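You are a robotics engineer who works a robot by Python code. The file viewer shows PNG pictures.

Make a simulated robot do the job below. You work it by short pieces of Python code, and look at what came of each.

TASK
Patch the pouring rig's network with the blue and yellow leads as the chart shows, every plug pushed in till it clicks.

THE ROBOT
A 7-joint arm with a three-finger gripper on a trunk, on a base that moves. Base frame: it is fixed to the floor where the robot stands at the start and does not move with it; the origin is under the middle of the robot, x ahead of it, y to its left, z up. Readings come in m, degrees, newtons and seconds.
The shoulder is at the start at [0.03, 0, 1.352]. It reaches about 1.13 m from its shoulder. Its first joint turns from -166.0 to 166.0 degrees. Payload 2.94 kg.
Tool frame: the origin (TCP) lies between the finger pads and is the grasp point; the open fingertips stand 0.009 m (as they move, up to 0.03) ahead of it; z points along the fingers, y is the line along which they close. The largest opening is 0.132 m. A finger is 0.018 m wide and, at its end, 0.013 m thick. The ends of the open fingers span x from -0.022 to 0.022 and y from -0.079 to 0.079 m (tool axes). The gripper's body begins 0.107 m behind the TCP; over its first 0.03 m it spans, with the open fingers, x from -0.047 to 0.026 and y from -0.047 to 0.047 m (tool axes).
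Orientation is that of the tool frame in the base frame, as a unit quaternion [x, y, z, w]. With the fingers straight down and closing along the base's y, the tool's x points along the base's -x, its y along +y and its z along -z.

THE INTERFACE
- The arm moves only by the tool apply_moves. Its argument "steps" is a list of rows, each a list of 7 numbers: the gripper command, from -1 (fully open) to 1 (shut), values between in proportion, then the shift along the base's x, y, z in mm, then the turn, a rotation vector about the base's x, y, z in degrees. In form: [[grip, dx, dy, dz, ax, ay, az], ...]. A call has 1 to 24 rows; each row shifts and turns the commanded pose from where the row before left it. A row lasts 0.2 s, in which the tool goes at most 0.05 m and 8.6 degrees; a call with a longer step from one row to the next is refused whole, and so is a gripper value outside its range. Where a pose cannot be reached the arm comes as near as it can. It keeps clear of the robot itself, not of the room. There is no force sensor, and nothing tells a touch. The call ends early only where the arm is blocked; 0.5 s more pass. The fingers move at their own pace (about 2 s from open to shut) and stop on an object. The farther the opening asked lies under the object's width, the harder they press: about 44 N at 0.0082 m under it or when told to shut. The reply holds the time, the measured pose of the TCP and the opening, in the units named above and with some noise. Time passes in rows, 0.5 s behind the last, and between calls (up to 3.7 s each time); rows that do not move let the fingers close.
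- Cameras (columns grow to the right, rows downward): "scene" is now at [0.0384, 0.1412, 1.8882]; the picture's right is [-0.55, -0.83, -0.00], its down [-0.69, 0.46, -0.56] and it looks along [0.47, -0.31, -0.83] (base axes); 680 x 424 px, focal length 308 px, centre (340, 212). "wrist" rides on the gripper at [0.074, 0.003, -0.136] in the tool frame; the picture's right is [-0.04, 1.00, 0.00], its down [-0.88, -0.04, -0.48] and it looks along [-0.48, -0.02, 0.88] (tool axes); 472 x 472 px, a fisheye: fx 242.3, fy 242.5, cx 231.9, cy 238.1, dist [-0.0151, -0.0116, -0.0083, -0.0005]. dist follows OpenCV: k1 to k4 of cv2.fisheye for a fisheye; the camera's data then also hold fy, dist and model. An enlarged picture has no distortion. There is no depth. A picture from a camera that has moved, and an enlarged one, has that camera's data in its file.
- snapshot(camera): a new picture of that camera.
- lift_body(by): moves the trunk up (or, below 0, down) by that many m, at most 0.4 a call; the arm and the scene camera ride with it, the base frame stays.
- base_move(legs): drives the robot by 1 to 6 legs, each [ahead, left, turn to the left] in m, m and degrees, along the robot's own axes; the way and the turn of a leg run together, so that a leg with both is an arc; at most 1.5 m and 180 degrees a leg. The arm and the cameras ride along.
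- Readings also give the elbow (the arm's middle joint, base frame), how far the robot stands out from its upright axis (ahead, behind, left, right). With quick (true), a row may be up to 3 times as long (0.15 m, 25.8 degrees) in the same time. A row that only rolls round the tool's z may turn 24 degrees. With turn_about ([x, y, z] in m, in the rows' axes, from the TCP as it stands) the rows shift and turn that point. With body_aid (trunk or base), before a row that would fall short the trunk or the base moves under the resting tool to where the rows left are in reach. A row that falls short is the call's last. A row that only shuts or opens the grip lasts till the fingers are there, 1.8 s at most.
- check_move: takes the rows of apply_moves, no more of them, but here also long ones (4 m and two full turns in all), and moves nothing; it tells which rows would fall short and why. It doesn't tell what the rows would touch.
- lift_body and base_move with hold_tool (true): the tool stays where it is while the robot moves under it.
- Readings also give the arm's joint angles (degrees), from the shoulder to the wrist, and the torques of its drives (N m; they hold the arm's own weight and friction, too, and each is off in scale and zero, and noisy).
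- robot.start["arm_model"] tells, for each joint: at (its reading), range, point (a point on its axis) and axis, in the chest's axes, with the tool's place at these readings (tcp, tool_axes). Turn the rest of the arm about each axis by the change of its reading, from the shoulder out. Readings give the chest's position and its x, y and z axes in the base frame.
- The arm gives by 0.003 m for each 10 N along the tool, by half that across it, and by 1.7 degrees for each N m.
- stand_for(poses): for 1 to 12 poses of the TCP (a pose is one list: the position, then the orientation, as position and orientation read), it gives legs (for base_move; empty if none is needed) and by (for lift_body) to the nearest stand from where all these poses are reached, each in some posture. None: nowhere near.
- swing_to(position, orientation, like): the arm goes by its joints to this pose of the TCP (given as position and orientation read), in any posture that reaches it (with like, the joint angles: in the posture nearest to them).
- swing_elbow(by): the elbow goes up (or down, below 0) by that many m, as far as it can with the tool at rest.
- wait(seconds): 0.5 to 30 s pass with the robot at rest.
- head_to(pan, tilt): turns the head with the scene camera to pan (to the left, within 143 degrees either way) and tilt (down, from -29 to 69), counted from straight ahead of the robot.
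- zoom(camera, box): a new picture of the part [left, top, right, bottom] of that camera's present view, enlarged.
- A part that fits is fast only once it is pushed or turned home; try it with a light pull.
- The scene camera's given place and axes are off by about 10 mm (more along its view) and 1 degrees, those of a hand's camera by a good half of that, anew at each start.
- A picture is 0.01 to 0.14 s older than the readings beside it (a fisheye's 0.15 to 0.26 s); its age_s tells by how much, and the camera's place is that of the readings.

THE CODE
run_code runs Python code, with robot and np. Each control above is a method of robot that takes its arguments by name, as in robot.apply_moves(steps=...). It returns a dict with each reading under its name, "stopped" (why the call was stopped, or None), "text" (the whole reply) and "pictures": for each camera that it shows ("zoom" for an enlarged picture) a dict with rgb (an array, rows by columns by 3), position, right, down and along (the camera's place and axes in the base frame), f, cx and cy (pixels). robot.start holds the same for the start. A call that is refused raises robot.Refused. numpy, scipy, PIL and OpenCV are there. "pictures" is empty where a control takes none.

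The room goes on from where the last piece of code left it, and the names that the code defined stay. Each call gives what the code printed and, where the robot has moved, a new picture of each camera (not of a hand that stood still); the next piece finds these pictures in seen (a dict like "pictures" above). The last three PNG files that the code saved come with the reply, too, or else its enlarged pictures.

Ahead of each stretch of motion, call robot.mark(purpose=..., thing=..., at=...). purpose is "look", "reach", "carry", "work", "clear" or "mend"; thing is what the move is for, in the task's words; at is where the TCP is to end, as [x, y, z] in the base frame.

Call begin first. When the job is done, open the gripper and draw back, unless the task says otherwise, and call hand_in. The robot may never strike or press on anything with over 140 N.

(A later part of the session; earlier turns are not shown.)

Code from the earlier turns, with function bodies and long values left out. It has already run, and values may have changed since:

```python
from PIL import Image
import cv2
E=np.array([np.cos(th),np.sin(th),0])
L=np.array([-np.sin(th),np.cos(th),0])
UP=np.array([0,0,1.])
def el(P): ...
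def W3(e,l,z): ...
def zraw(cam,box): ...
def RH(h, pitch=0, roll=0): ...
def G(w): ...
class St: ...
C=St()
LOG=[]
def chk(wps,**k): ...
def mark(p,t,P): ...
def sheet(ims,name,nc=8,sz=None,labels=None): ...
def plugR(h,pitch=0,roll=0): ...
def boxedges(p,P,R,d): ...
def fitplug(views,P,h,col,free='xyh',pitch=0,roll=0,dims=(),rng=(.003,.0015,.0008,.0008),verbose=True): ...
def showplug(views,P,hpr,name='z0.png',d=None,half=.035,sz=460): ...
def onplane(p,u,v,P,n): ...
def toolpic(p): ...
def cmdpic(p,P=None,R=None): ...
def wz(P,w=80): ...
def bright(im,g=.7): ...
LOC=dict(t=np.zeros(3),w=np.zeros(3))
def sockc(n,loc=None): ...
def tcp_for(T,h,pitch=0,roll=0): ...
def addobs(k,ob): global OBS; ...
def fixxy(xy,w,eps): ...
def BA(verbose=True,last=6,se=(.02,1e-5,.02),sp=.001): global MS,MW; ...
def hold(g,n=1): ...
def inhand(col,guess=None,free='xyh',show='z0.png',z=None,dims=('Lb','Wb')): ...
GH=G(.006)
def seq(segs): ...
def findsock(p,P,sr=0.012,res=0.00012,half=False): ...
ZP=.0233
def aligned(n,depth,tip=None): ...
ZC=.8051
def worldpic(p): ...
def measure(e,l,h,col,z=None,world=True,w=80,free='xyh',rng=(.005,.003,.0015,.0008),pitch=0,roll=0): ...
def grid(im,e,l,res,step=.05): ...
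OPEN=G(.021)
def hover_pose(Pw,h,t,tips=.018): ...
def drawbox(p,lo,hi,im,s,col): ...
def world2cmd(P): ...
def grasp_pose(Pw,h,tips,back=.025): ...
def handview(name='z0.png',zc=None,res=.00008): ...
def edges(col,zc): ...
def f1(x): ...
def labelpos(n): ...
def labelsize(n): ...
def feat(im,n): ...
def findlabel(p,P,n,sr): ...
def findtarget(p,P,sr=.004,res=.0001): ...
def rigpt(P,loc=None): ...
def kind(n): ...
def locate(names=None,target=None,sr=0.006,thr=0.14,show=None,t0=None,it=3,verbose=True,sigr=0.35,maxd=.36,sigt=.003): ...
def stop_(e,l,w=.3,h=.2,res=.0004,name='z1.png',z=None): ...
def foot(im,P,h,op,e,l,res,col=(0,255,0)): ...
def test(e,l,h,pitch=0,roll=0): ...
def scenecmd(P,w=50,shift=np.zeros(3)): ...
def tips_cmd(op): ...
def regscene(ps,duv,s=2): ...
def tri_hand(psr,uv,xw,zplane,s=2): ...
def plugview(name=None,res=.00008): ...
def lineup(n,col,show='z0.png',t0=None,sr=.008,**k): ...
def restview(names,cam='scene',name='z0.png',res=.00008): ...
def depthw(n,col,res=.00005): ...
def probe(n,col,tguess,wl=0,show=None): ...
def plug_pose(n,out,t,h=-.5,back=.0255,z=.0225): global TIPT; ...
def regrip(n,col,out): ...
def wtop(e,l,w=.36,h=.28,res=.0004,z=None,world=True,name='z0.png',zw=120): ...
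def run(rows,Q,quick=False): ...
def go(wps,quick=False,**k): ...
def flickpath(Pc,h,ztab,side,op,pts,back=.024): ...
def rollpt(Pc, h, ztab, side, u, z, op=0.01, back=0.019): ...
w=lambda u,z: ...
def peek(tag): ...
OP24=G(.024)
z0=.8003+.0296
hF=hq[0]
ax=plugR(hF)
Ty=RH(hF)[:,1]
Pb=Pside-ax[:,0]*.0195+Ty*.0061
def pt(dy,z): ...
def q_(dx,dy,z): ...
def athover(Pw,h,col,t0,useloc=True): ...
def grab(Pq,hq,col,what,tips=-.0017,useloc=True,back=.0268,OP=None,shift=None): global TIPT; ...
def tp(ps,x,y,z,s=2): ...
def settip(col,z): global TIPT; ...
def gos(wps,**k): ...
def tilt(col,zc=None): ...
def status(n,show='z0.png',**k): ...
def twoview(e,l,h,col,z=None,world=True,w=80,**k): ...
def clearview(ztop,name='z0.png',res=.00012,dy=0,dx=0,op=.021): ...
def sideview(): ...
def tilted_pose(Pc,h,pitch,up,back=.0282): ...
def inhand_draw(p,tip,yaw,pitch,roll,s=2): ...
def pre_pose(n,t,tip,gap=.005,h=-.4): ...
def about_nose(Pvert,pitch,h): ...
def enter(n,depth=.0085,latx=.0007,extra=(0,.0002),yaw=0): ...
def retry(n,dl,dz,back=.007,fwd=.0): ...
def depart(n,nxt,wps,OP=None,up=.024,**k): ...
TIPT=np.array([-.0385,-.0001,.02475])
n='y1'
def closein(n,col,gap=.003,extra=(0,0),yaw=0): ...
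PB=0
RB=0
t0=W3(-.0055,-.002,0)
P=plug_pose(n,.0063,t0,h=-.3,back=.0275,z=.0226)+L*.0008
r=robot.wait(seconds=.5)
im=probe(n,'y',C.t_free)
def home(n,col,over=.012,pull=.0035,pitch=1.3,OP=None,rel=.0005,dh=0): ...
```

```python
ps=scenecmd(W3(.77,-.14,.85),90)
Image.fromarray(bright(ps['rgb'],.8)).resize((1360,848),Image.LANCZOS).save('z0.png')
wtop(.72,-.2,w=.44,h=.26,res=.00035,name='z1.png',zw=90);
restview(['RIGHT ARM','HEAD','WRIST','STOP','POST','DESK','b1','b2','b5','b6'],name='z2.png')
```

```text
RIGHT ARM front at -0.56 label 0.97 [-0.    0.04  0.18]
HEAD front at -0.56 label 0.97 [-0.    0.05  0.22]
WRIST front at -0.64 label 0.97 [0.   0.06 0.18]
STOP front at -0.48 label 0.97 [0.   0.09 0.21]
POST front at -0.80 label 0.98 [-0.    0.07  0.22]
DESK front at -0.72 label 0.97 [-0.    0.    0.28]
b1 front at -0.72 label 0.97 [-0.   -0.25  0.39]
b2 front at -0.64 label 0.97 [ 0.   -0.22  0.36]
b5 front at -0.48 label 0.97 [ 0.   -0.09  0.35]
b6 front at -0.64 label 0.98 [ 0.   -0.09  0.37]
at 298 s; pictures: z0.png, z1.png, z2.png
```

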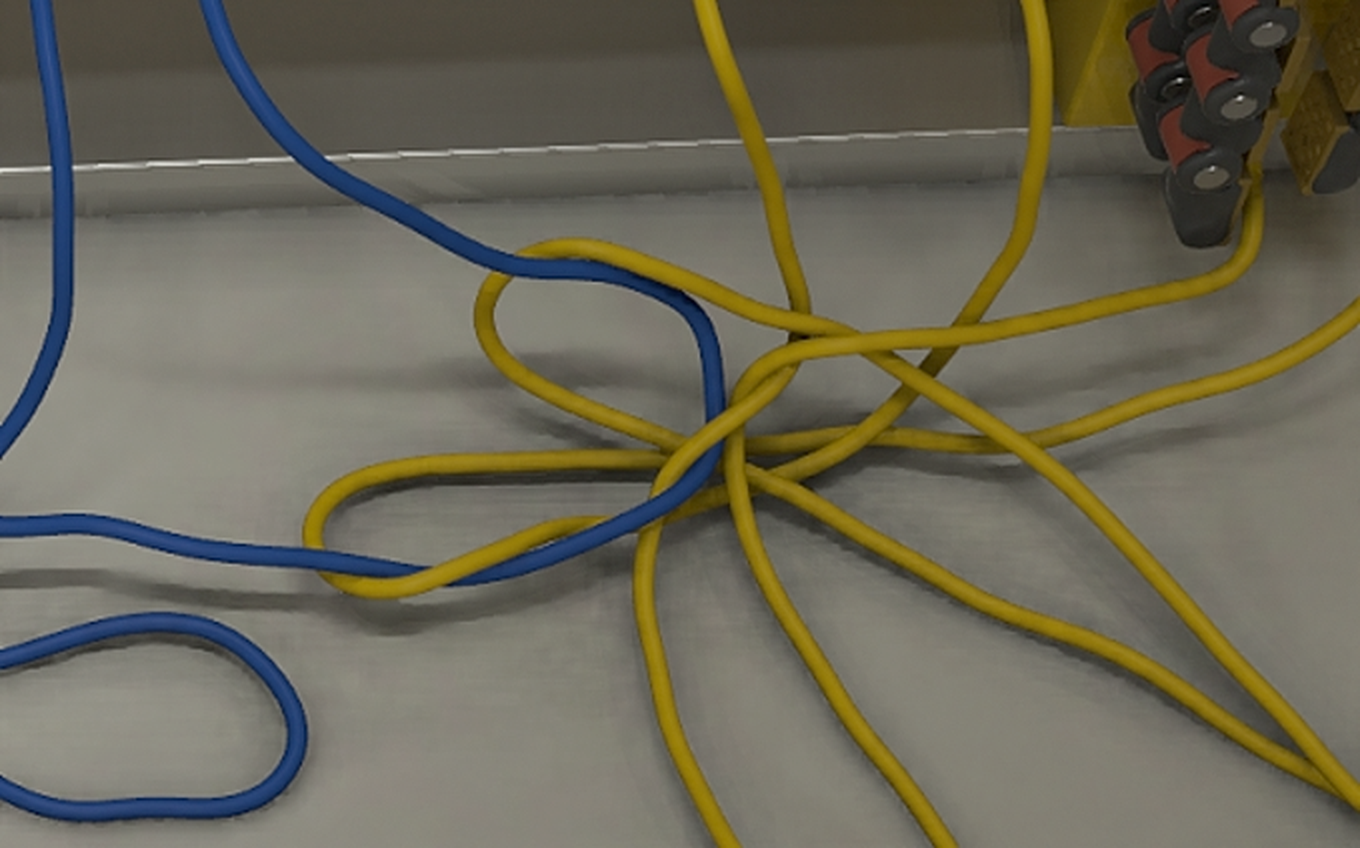

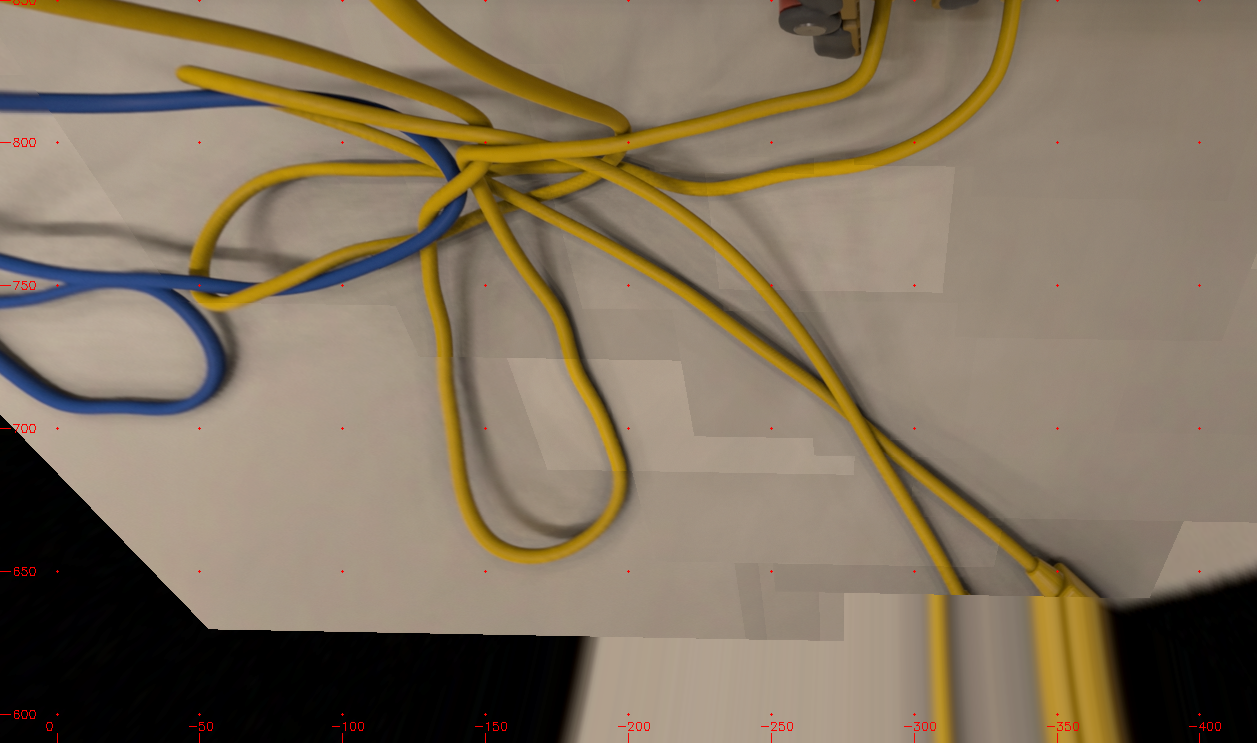

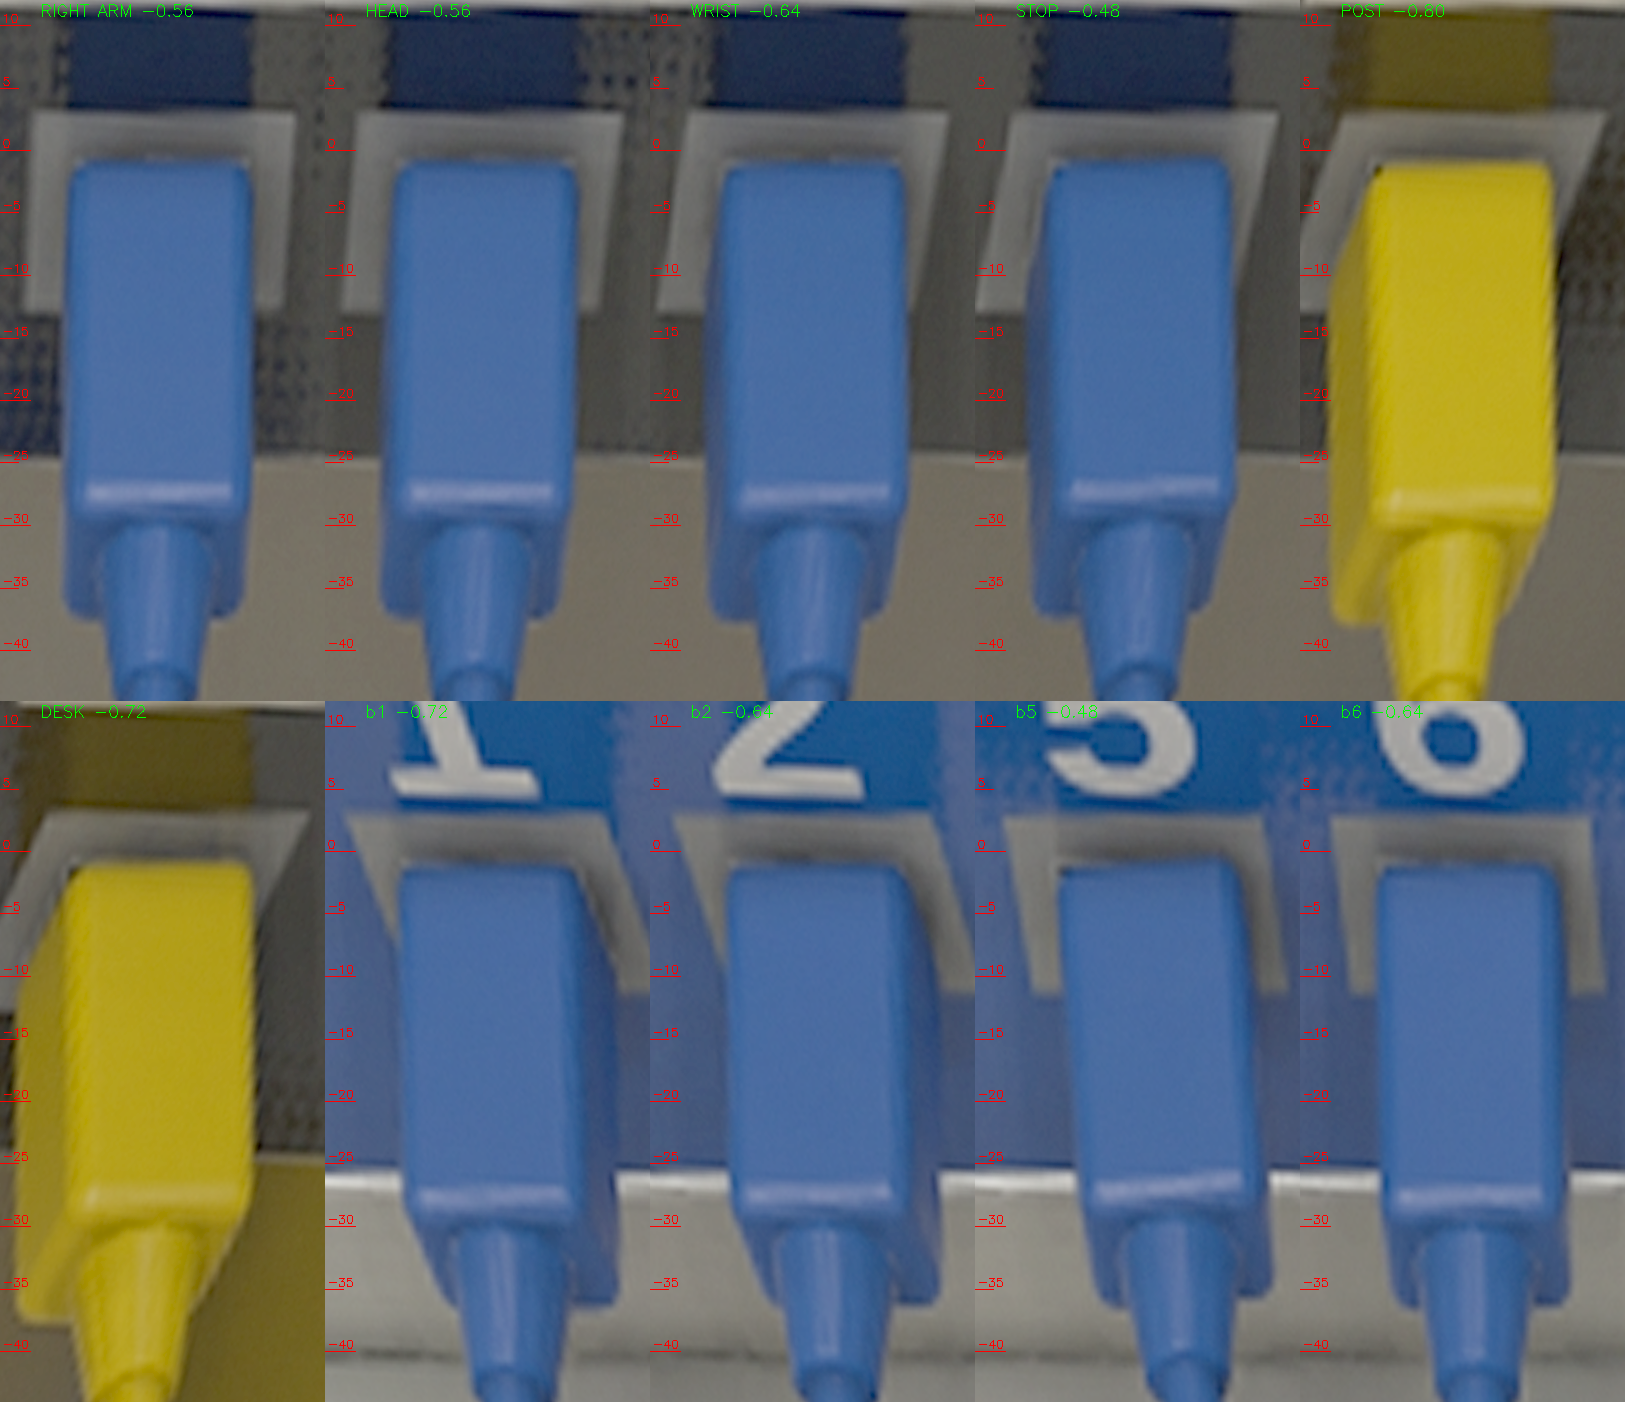

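```python
Pw=W3(.628,-.373,ZC);h=-128;t0=W3(-.006,-.001,0)
Hp=hover_pose(Pw,h,t0,tips=.024)
P1=C.P+W3(-.004,.001,.026)
wps=[(C.P+W3(-.001,.0012,.008),C.h,OPEN),(P1,C.h,OPEN),(W3(.76,-.315,.91),-35,OPEN),(Hp+W3(.02,.006,.022),h+22,OPEN),(Hp,h,OPEN)]
chk(wps)
mark('reach','yellow plug',Hp)
gos(wps,wmax=11,quick=True)
Pq,hq=athover(Pw,h,'y',t0)
clearview(ZC+.003,'z1.png');
restview(['y1','y2'],name='z2.png')
```

```text
18 rows: every row is in reach
t=301.3 cmd elz=[ 0.6391 -0.3521  0.8524] h=-128.0 err_mm=[-0.9  2.9  0. ] rot=[ 0.13  0.22 -0.18] open=0.021 stop=None q=[51.1, 25.7, 32.0, 94.5, -0.2, 27.8, 92.3] trunk=1.1831
no landmarks found
plug elz [ 625.3 -368.   805.1] h,p,r [-136.5    0.     0. ] {} n [62] inl 36
plug in tool [-25.5  -5.2  47.3]
y1 front at -0.32 label 0.98 [ 0.   -0.16  0.26]
y2 front at -0.16 label 0.98 [ 0.   -0.1   0.23]
at 302 s; pictures: scene, wrist, z0.png, z1.png, z2.png
```

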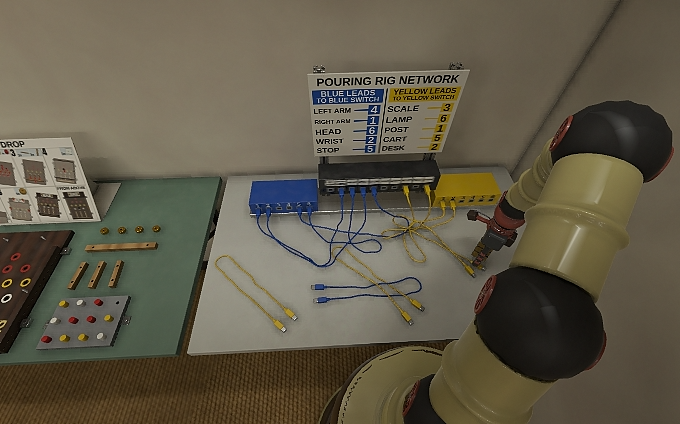

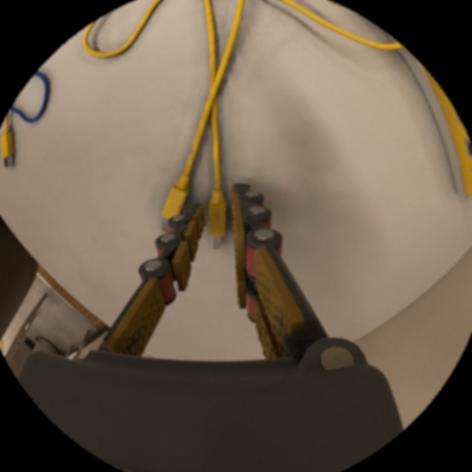

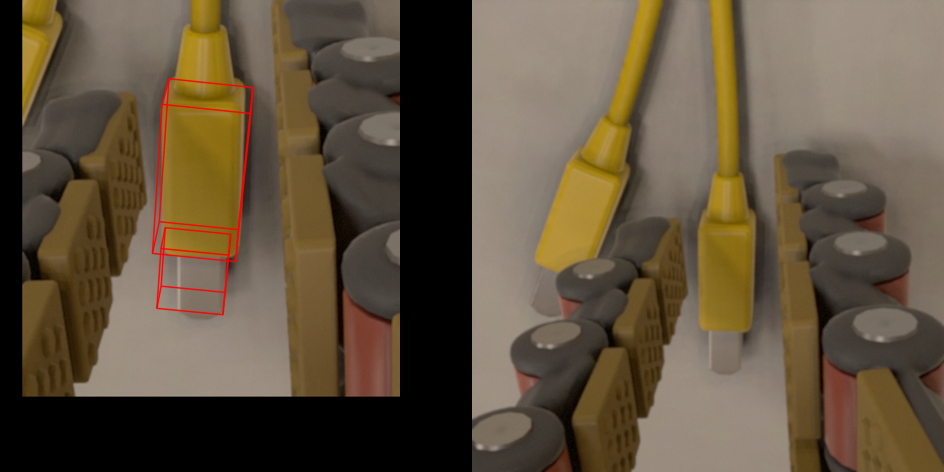

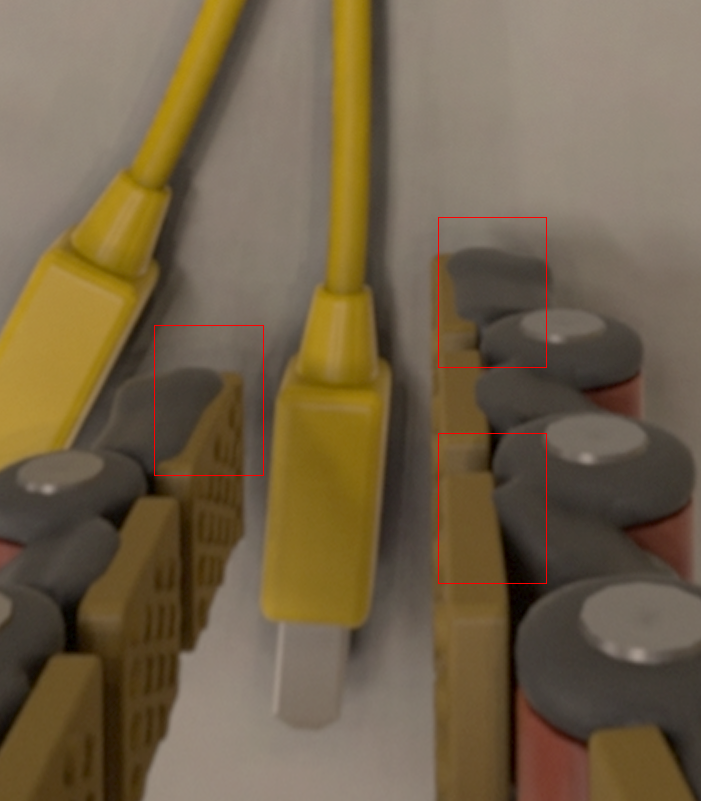

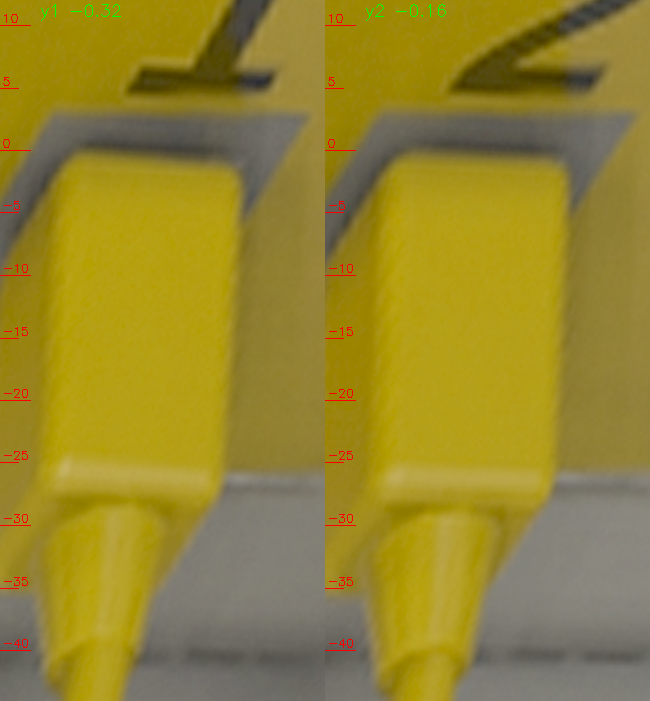

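```python
Pe,he,ie=measure(.625,-.368,-130,'y',z=ZC+.002,roll=90)
Pa_=C.P+C.R@np.array([-.012,-.043,.047])-LOC['t'];print(el(Pa_))
Pa,ha,ia=measure(*el(Pa_)[:2],-155,'y',z=ZC+.001,w=100,rng=(.006,.004,.002,.001))
sheet([ie,ia],'z1.png')
```

```text
plug elz [ 627.1 -367.6  807.1] h,p,r [-132.3    0.    90. ] {} n [103] inl 97
[ 0.6038 -0.3341  0.8054]
plug elz [ 607.  -331.8  806.1] h,p,r [-155.3    0.     0. ] {} n [62] inl 50
at 302 s; pictures: z1.png
```

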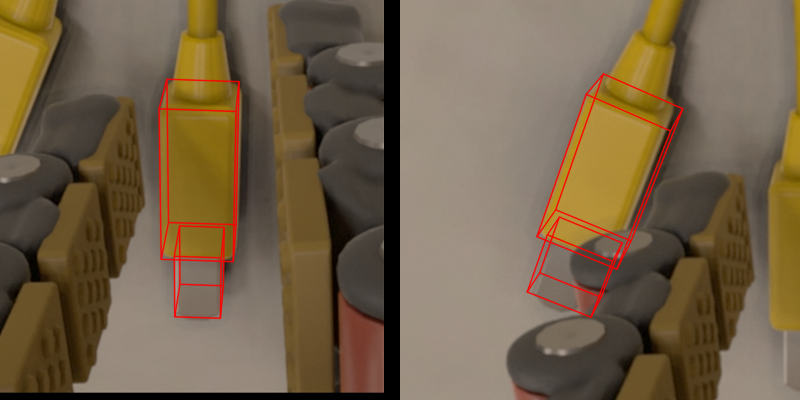

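```python
Pa,ha,ia=measure(.607,-.332,-155,'y',z=ZC+.002,w=70,roll=90)
ps=scenecmd(W3(.625,-.335,.807),36)
sheet([cv2.resize(ia,(640,640)),cv2.resize(bright(ps['rgb'],.55)[:,128:552],(640,640),interpolation=cv2.INTER_CUBIC)],'z1.png')
```

```text
plug elz [ 607.6 -330.5  807.1] h,p,r [-155.9    0.    90. ] {} n [85] inl 73
at 302 s; pictures: z1.png
```

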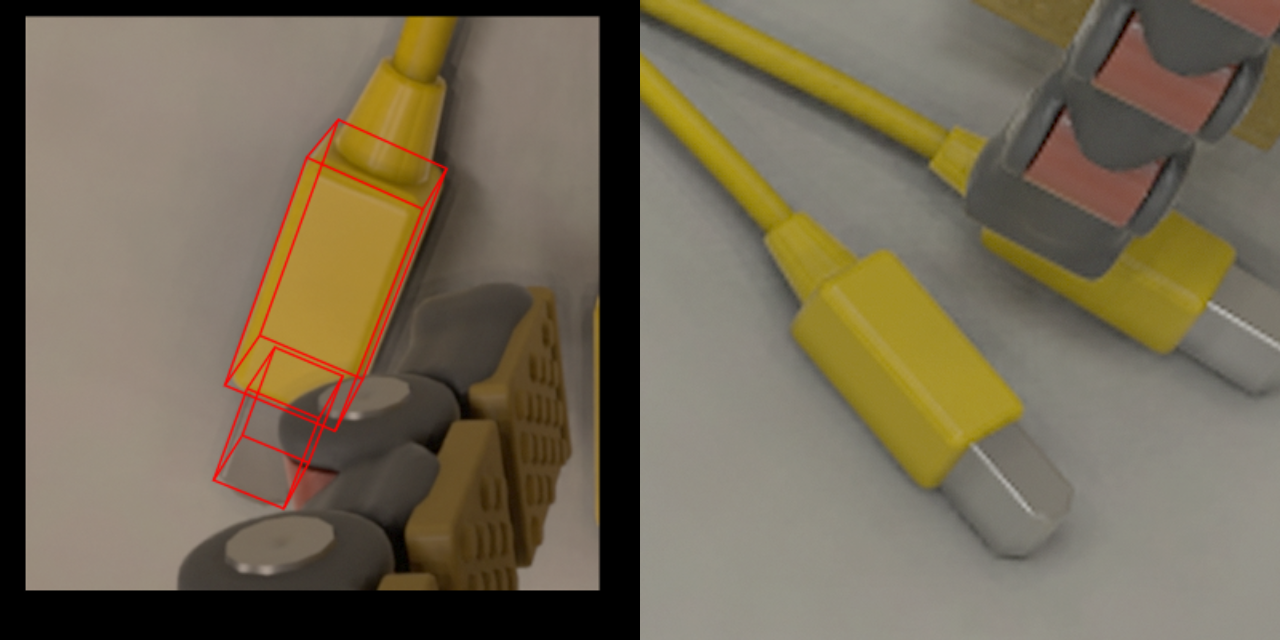

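```python
def flickset(Pc,h,z0_=.8292):
    global hF,ax,Ty,Pb,z0
    hF=h;ax=plugR(h);Ty=RH(h)[:,1];z0=z0_;Pb=Pc-ax[:,0]*.0205+Ty*.0061
def pt(dy,z): P=Pb+Ty*dy/1000;P[2]=z0+z/1000;return (P,hF,OP24)
def plugnow(col,x,y,roll=0,z=.8063,free='xyhr'):
    p=wz(C.P+C.R@[x+.008,y,C.P[2]-z],60);Pg=C.P+C.R@[x,y,0];Pg[2]=z
    Pq,hq,_=fitplug([p],Pg,C.h,col,free=free,roll=roll,rng=(.003,.0015,.0008))
    print('in tool',np.round(C.R.T@(Pq-C.P)*1000,1));return Pq,hq,showplug([p],Pq,hq,None,sz=460)[0]
flickset(world2cmd(Pe),he[0]);t0=LOC['t'].copy()
mark('mend','lay yellow plug flat',pt(10.3,13.4)[0])
seq([('go',[pt(-2.5,17),pt(-1.8,10),pt(-1,4.5)],dict(vmax=.007,ease=False)),('go',[pt(1.5,7.8),pt(3.5,10.5),pt(6.5,12.5),pt(10.3,13.4)],dict(vmax=.0018,ease=False)),('rest',1)])
Image.fromarray(peek(0)).save('z0.png')
```

```text
t=304.5 cmd elz=[ 0.6471 -0.3644  0.8426] h=-132.3 err_mm=[-1.7  2.3  1.8] rot=[ 0.17  0.38 -0.1 ] open=0.0238 stop=None q=[51.6, 28.7, 30.1, 92.9, -0.2, 28.4, 96.1] trunk=1.1831
at 305 s; pictures: scene, wrist, z0.png
```

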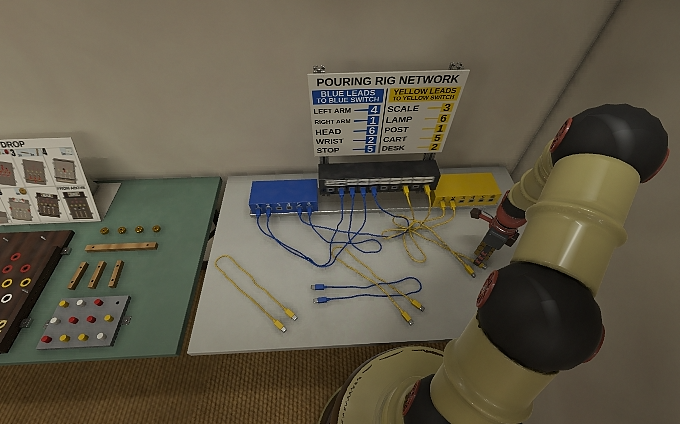

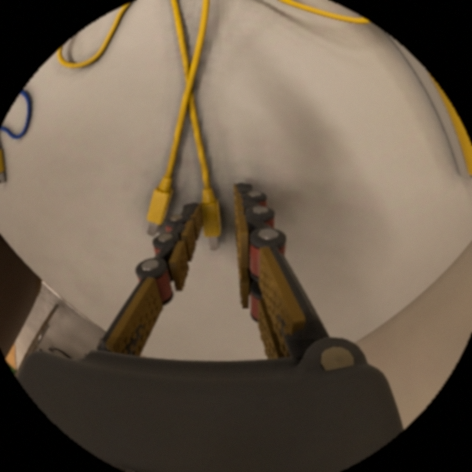

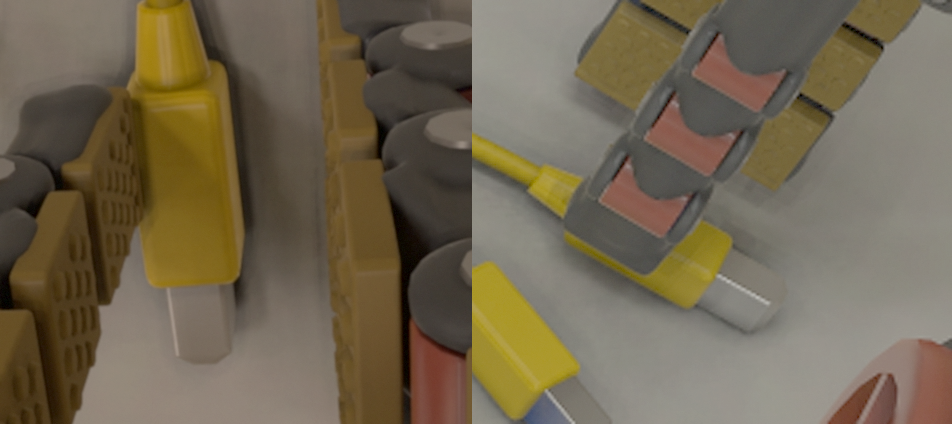

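```python
Pq,hq,im=plugnow('y',-.021,-.006,roll=90,z=.8073,free='xyh')
s_=C.R.T@(Pq-C.P);yc=s_[1]-np.radians(hq[0]-C.h)*.010
print('centre y at finger',yc)
dy=yc+.0061-.0032-.0095
a=clearview(.8143,None,dy=dy,op=.018);sheet([a,im],'z0.png');print(dy)
```

```text
plug elz [ 629.5 -374.6  807.3] h,p,r [-131.2    0.    90. ] {} n [81] inl 44
in tool [-19.3  -6.2  35.3]
centre y at finger -0.0063838960133065495
-0.012983896013306549
at 305 s; pictures: z0.png
```

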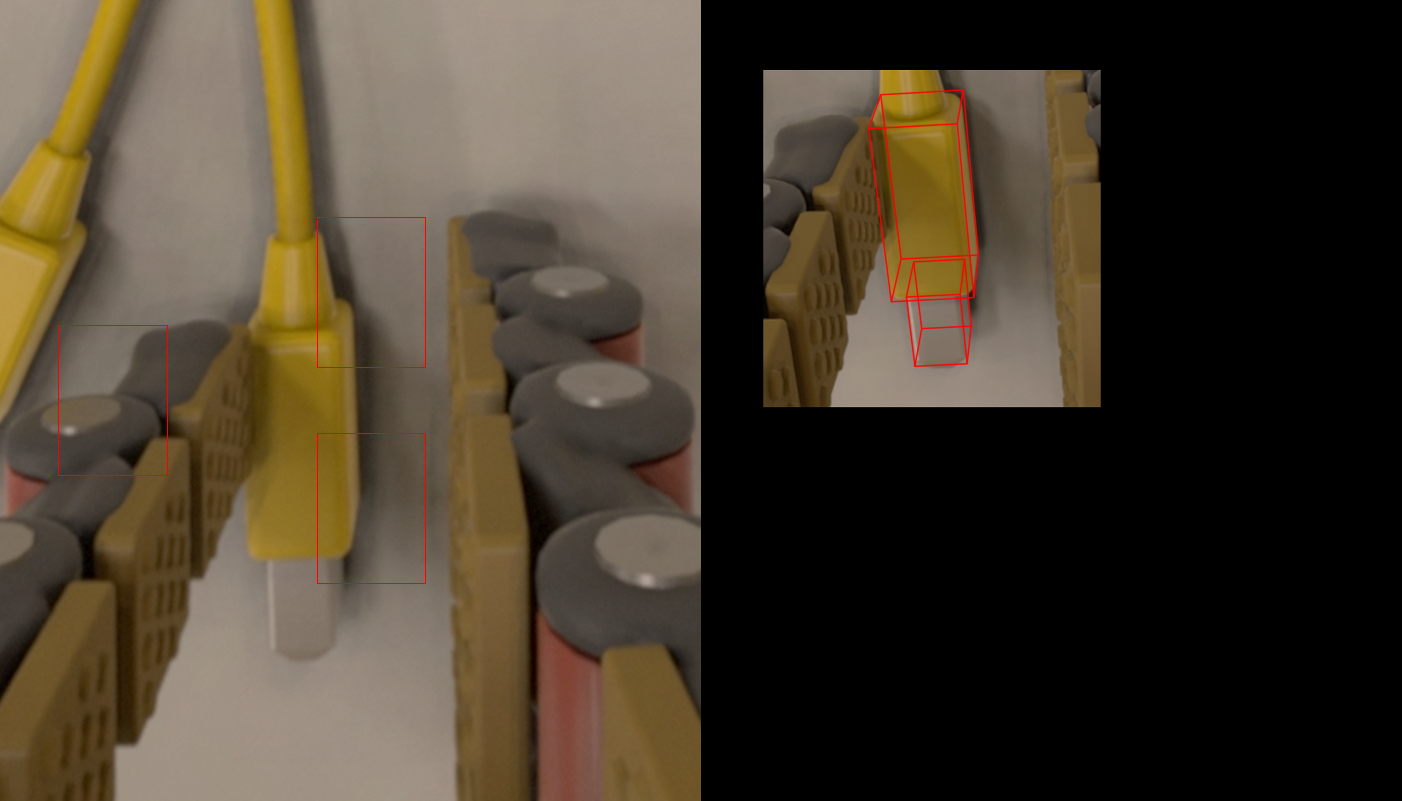

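```python
OP18=G(.018);Pb=C.P+Ty*(-.0126)+C.R[:,0]*.002
def pd(dy,z): P=Pb+Ty*dy/1000;P[2]=z0+z/1000;return (P,hF,OP18)
mark('mend','lay yellow plug flat',pd(10.5,9.6)[0])
seq([('go',[(C.P+UP*.004-Ty*.002,hF,OP18),pd(-.5,17.5)],dict(vmax=.007,ease=False)),('go',[pd(-.3,12)],dict(vmax=.003,ease=False)),('go',[pd(4.5,11.6),pd(8,10.7),pd(10.5,9.6)],dict(vmax=.003,ease=False)),('rest',1)])
Image.fromarray(peek(0)).save('z0.png');print(C.r['joint torques'])
```

```text
t=306.6 cmd elz=[ 0.6469 -0.3615  0.8388] h=-132.3 err_mm=[-3.8  3.5  4. ] rot=[ 0.59  0.36 -0.21] open=0.018 stop=None q=[51.5, 28.8, 30.3, 92.9, 0.4, 28.5, 95.7] trunk=1.183
[0.4, -23.22, -19.43, -8.66, -0.19, -1.58, 0.07]
at 307 s; pictures: scene, wrist, z0.png
```

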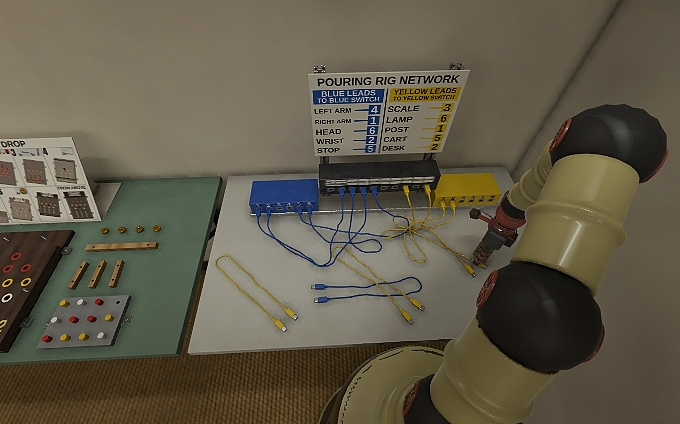

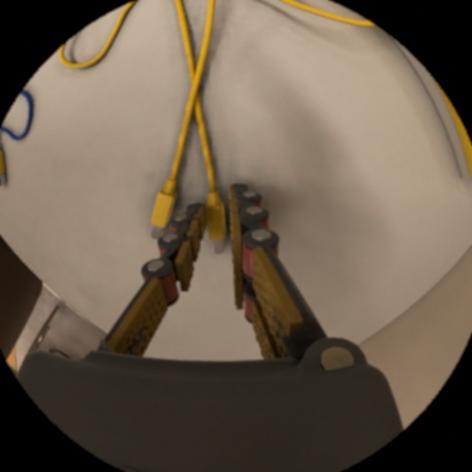

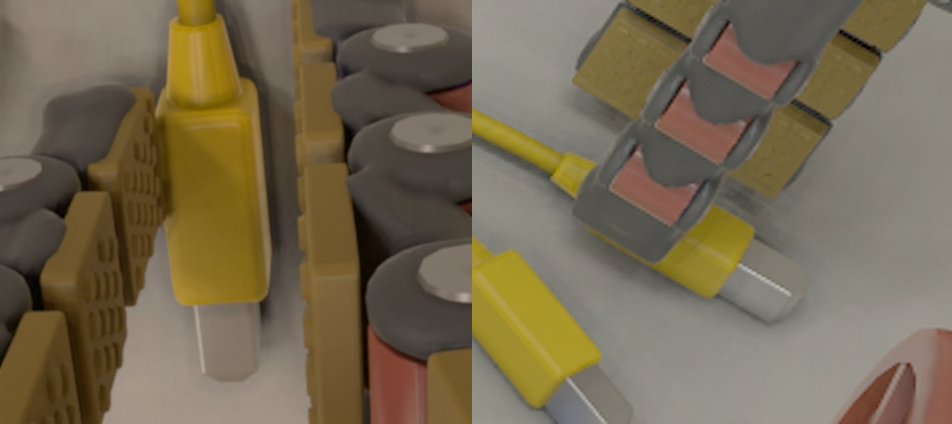

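```python
ps=scenecmd(C.P+C.R@[-.008,0,.03]-t0,26,t0)
Image.fromarray(bright(ps['rgb'],.55)).resize((1360,848),Image.BICUBIC).save('z0.png')
print('finger pad bottom rear',tp(ps,21.5,9.3,29.3),'front',tp(ps,-21.5,9.3,29.3),' thumb in rear',tp(ps,8.4,-8.9,29.3),'thumb in front',tp(ps,-8.4,-8.9,29.3),'outer',tp(ps,8.4,-21,29.3),tp(ps,-8.4,-21,29.3))
for zt in (25,29,33): x=-21-(zt-29)*.58;print('plug top z',zt,'front top near',tp(ps,x,-10.2,zt),'far',tp(ps,x,1.6,zt),'bottom near',tp(ps,x,-10.2,zt+14))
p=wz(C.P+C.R@[0,-.005,.03],60);Image.fromarray(bright(p['rgb'])).resize((944,944),Image.BICUBIC).save('z1.png')
for L_ in LOG[-4:]: print(np.round(el(L_[0]),4),np.round(el(L_[2]-L_[0])*1000,1),L_[5])
```

```text
finger pad bottom rear [454.7 199.4] front [845.9 433. ]  thumb in rear [497.1 390.1] thumb in front [650.7 482.9] outer [446.2 471.2] [600.4 565. ]
plug top z 25 front top near [755.9 529.4] far [804.2 449.3] bottom near [705.8 593. ]
plug top z 29 front top near [763.  560.7] far [811.2 480.6] bottom near [713.  623.8]
plug top z 33 front top near [770.1 591.9] far [818.2 511.8] bottom near [720.1 654.5]
[ 0.8392 -0.2935  0.87  ] [-1.6  1.5  0.9] [1.26, -32.85, -24.97, -11.51, -0.4, -0.49, 0.08]
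[ 0.6391 -0.3521  0.8524] [-0.9  2.9  0. ] [0.04, -27.2, -21.01, -7.57, -0.05, -0.03, 0.06]
[ 0.6471 -0.3644  0.8426] [-1.7  2.3  1.8] [1.13, -26.01, -20.93, -8.4, -0.04, -0.31, 0.01]
[ 0.6469 -0.3615  0.8388] [-3.8  3.5  4. ] [0.4, -23.22, -19.43, -8.66, -0.19, -1.58, 0.07]
at 307 s; pictures: z0.png, z1.png
```

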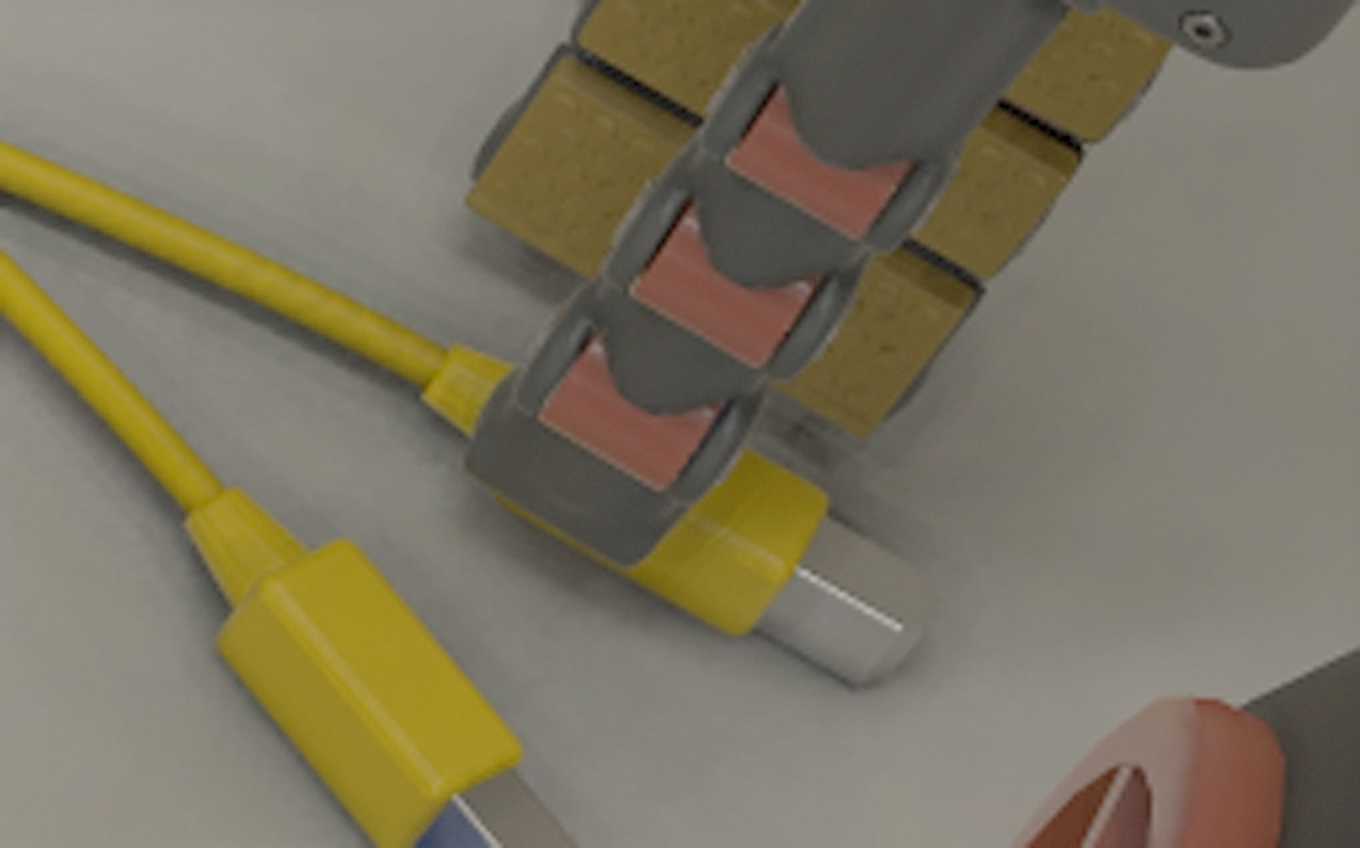

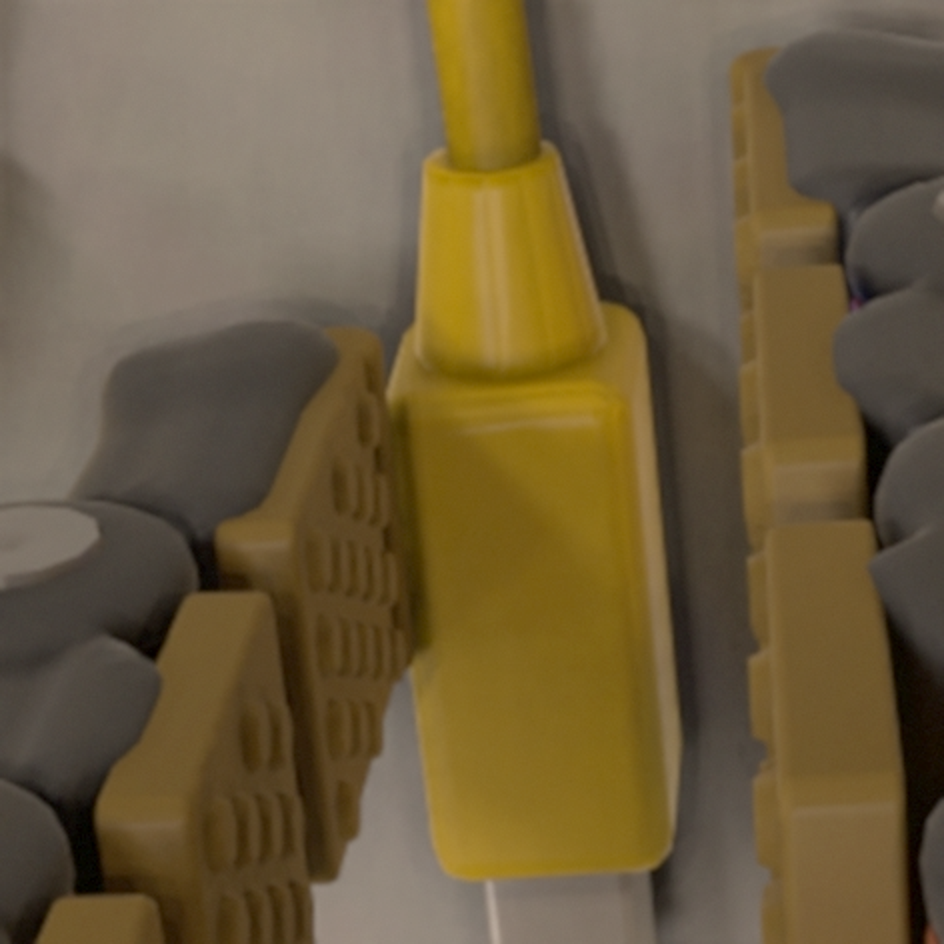

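```python
Pq,hq,im=plugnow('y',-.021,-.0045,roll=90,z=C.P[2]-.037,free='xyh')
yc=(C.R.T@(Pq-C.P))[1]-np.radians(hq[0]-C.h)*.008
err=C.R.T@(np.array(C.r['position'])-C.P)-C.R.T@W3(-.0012,.0024,0);print('deflection',err*1000)
Pb=C.P+Ty*(yc+err[1]+.0061-.0035-.0091);print(np.round(C.R.T@(Pb-C.P)*1000,1))
mark('mend','lay yellow plug flat',pd(10.5,7.4)[0])
seq([('go',[(C.P+UP*.005-Ty*.002,hF,OP18),pd(-.5,16)],dict(vmax=.007,ease=False)),('go',[pd(-.3,9.8)],dict(vmax=.0035,ease=False)),('go',[pd(4.5,9.4),pd(8,8.5),pd(10.5,7.4)],dict(vmax=.003,ease=False)),('rest',1)])
Image.fromarray(peek(0)).save('z0.png');print(C.r['joint torques'])
```

```text
plug elz [ 628.9 -376.5  801.8] h,p,r [-131.6    0.    90. ] {} n [81] inl 49
in tool [-23.2  -3.3  37. ]
deflection [-0.9117 -2.6688 -4.    ]
[  0.  -12.5   0. ]
t=309.1 cmd elz=[ 0.6453 -0.3602  0.8366] h=-132.3 err_mm=[-0.4  1.9  3.8] rot=[ 0.2   0.12 -0.1 ] open=0.018 stop=None q=[51.5, 28.7, 30.7, 93.1, 0.3, 27.4, 95.8] trunk=1.1821
[0.45, -25.2, -18.39, -6.16, 0.06, 0.2, 0.02]
at 310 s; pictures: scene, wrist, z0.png
```

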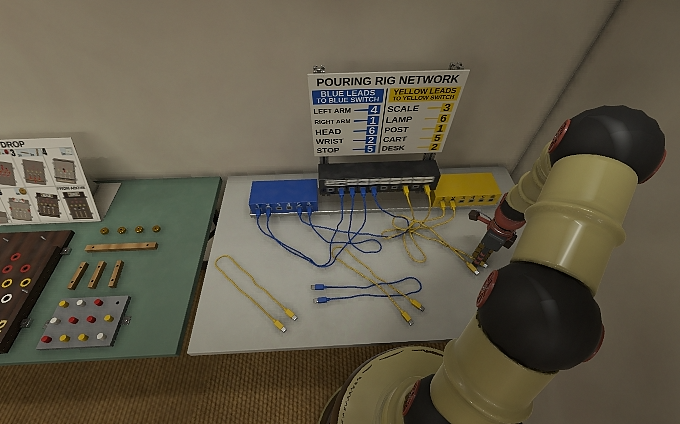

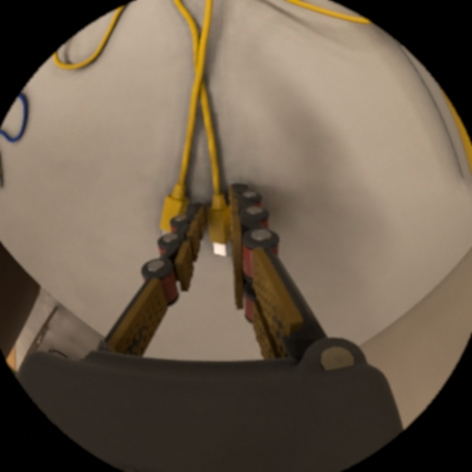

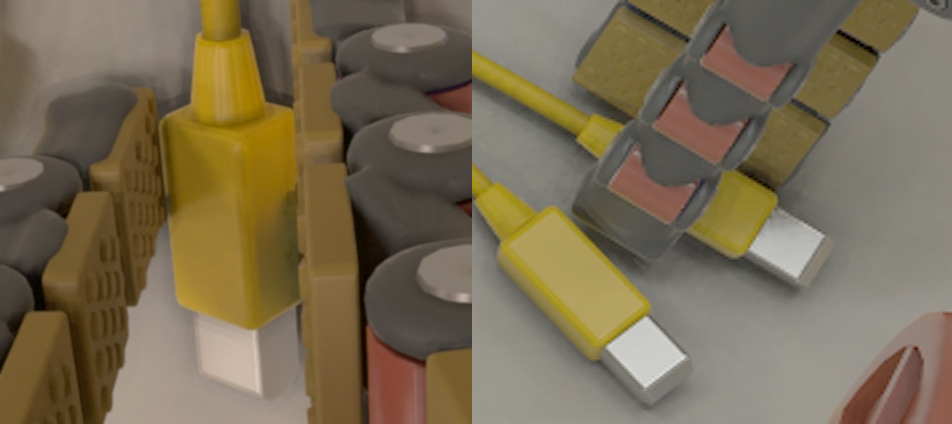

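```python
import inspect
s=robot.snapshot(camera='wrist')
from PIL import Image
Image.fromarray(s['pictures']['wrist']['rgb']).resize((944,944)).save('w.png')
print(s['text'])
```

```text
taken
at 310 s; pictures: w.png
```

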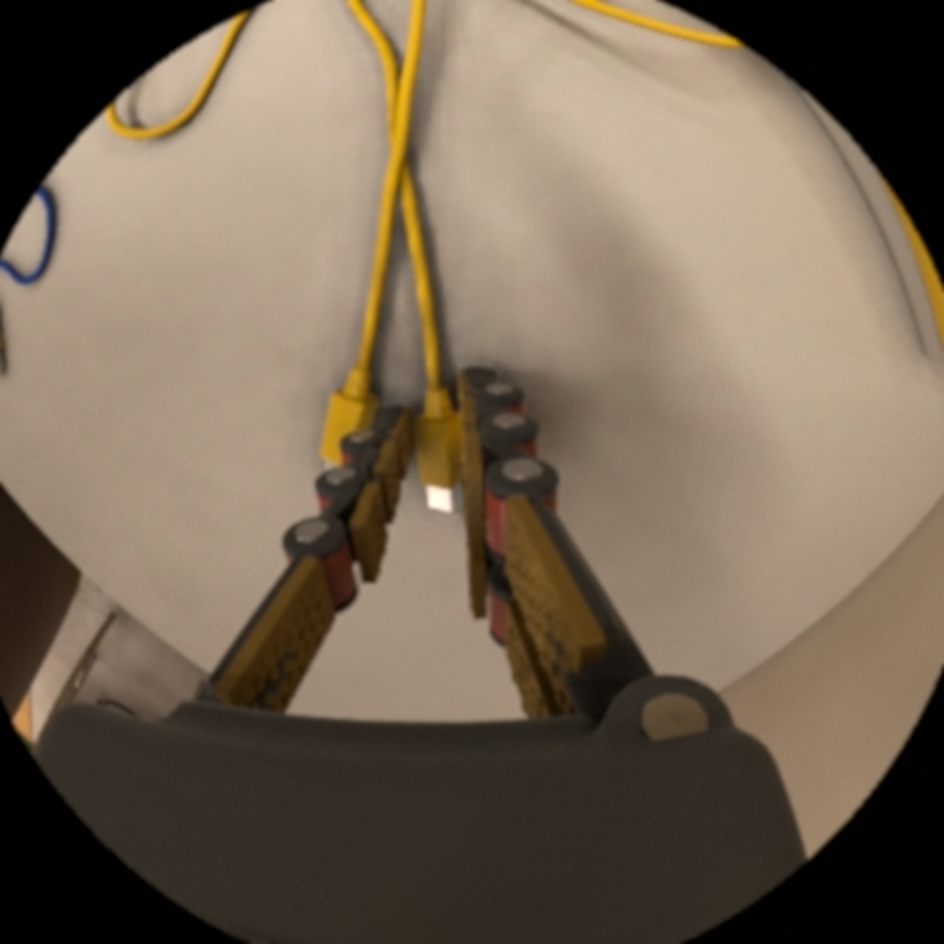

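```python
p=zraw('wrist',[150,175,270,295])
Image.fromarray(bright(p['rgb'])).save('z0.png')
print(p['rgb'].shape)
```

```text
(472, 472, 3)
at 310 s; pictures: z0.png
```

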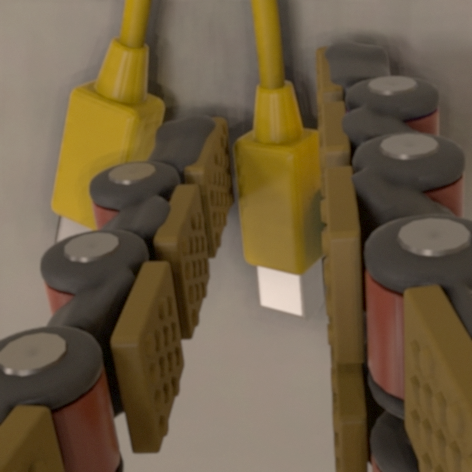

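```python
Tx=C.R[:,0].copy()
w1=pd(12.5,4.6);w2=pd(13.9,1.3);w3=pd(15.8,0.3);w4=(pd(16.0,0.0)[0]+Tx*.0038,hF,OP18)
mark('reach','yellow lead plug (lay it flat and grip it)',w4[0])
r=seq([('go',[w1,w2,w3,w4],dict(vmax=.004)),('grip',GH),('rest',2)]);print(r['joint torques'])
settip('y',ZP+.0001);tilt('y')
sheet([bright(zraw('wrist',[150,175,270,295])['rgb']),plugview()],'z0.png')
```

```text
t=313.1 cmd elz=[ 0.652  -0.3611  0.8292] h=-132.3 err_mm=[-1.1  0.5 -0.7] rot=[0.23 0.28 0.01] open=0.0147 stop=None q=[51.2, 30.2, 30.7, 91.8, 0.3, 27.4, 96.1] trunk=1.1822
[0.12, -27.95, -21.02, -7.82, 0.01, 0.07, 0.05]
held: front x -25.08  side y -7.52 -7.43  nose end x -36.63 nose side y -6.10
TIPT [-36.68  -0.39  23.4 ]
in hand: yaw -0.6  front slope -0.1  roll -1.2
at 313 s; pictures: scene, wrist, z0.png
```

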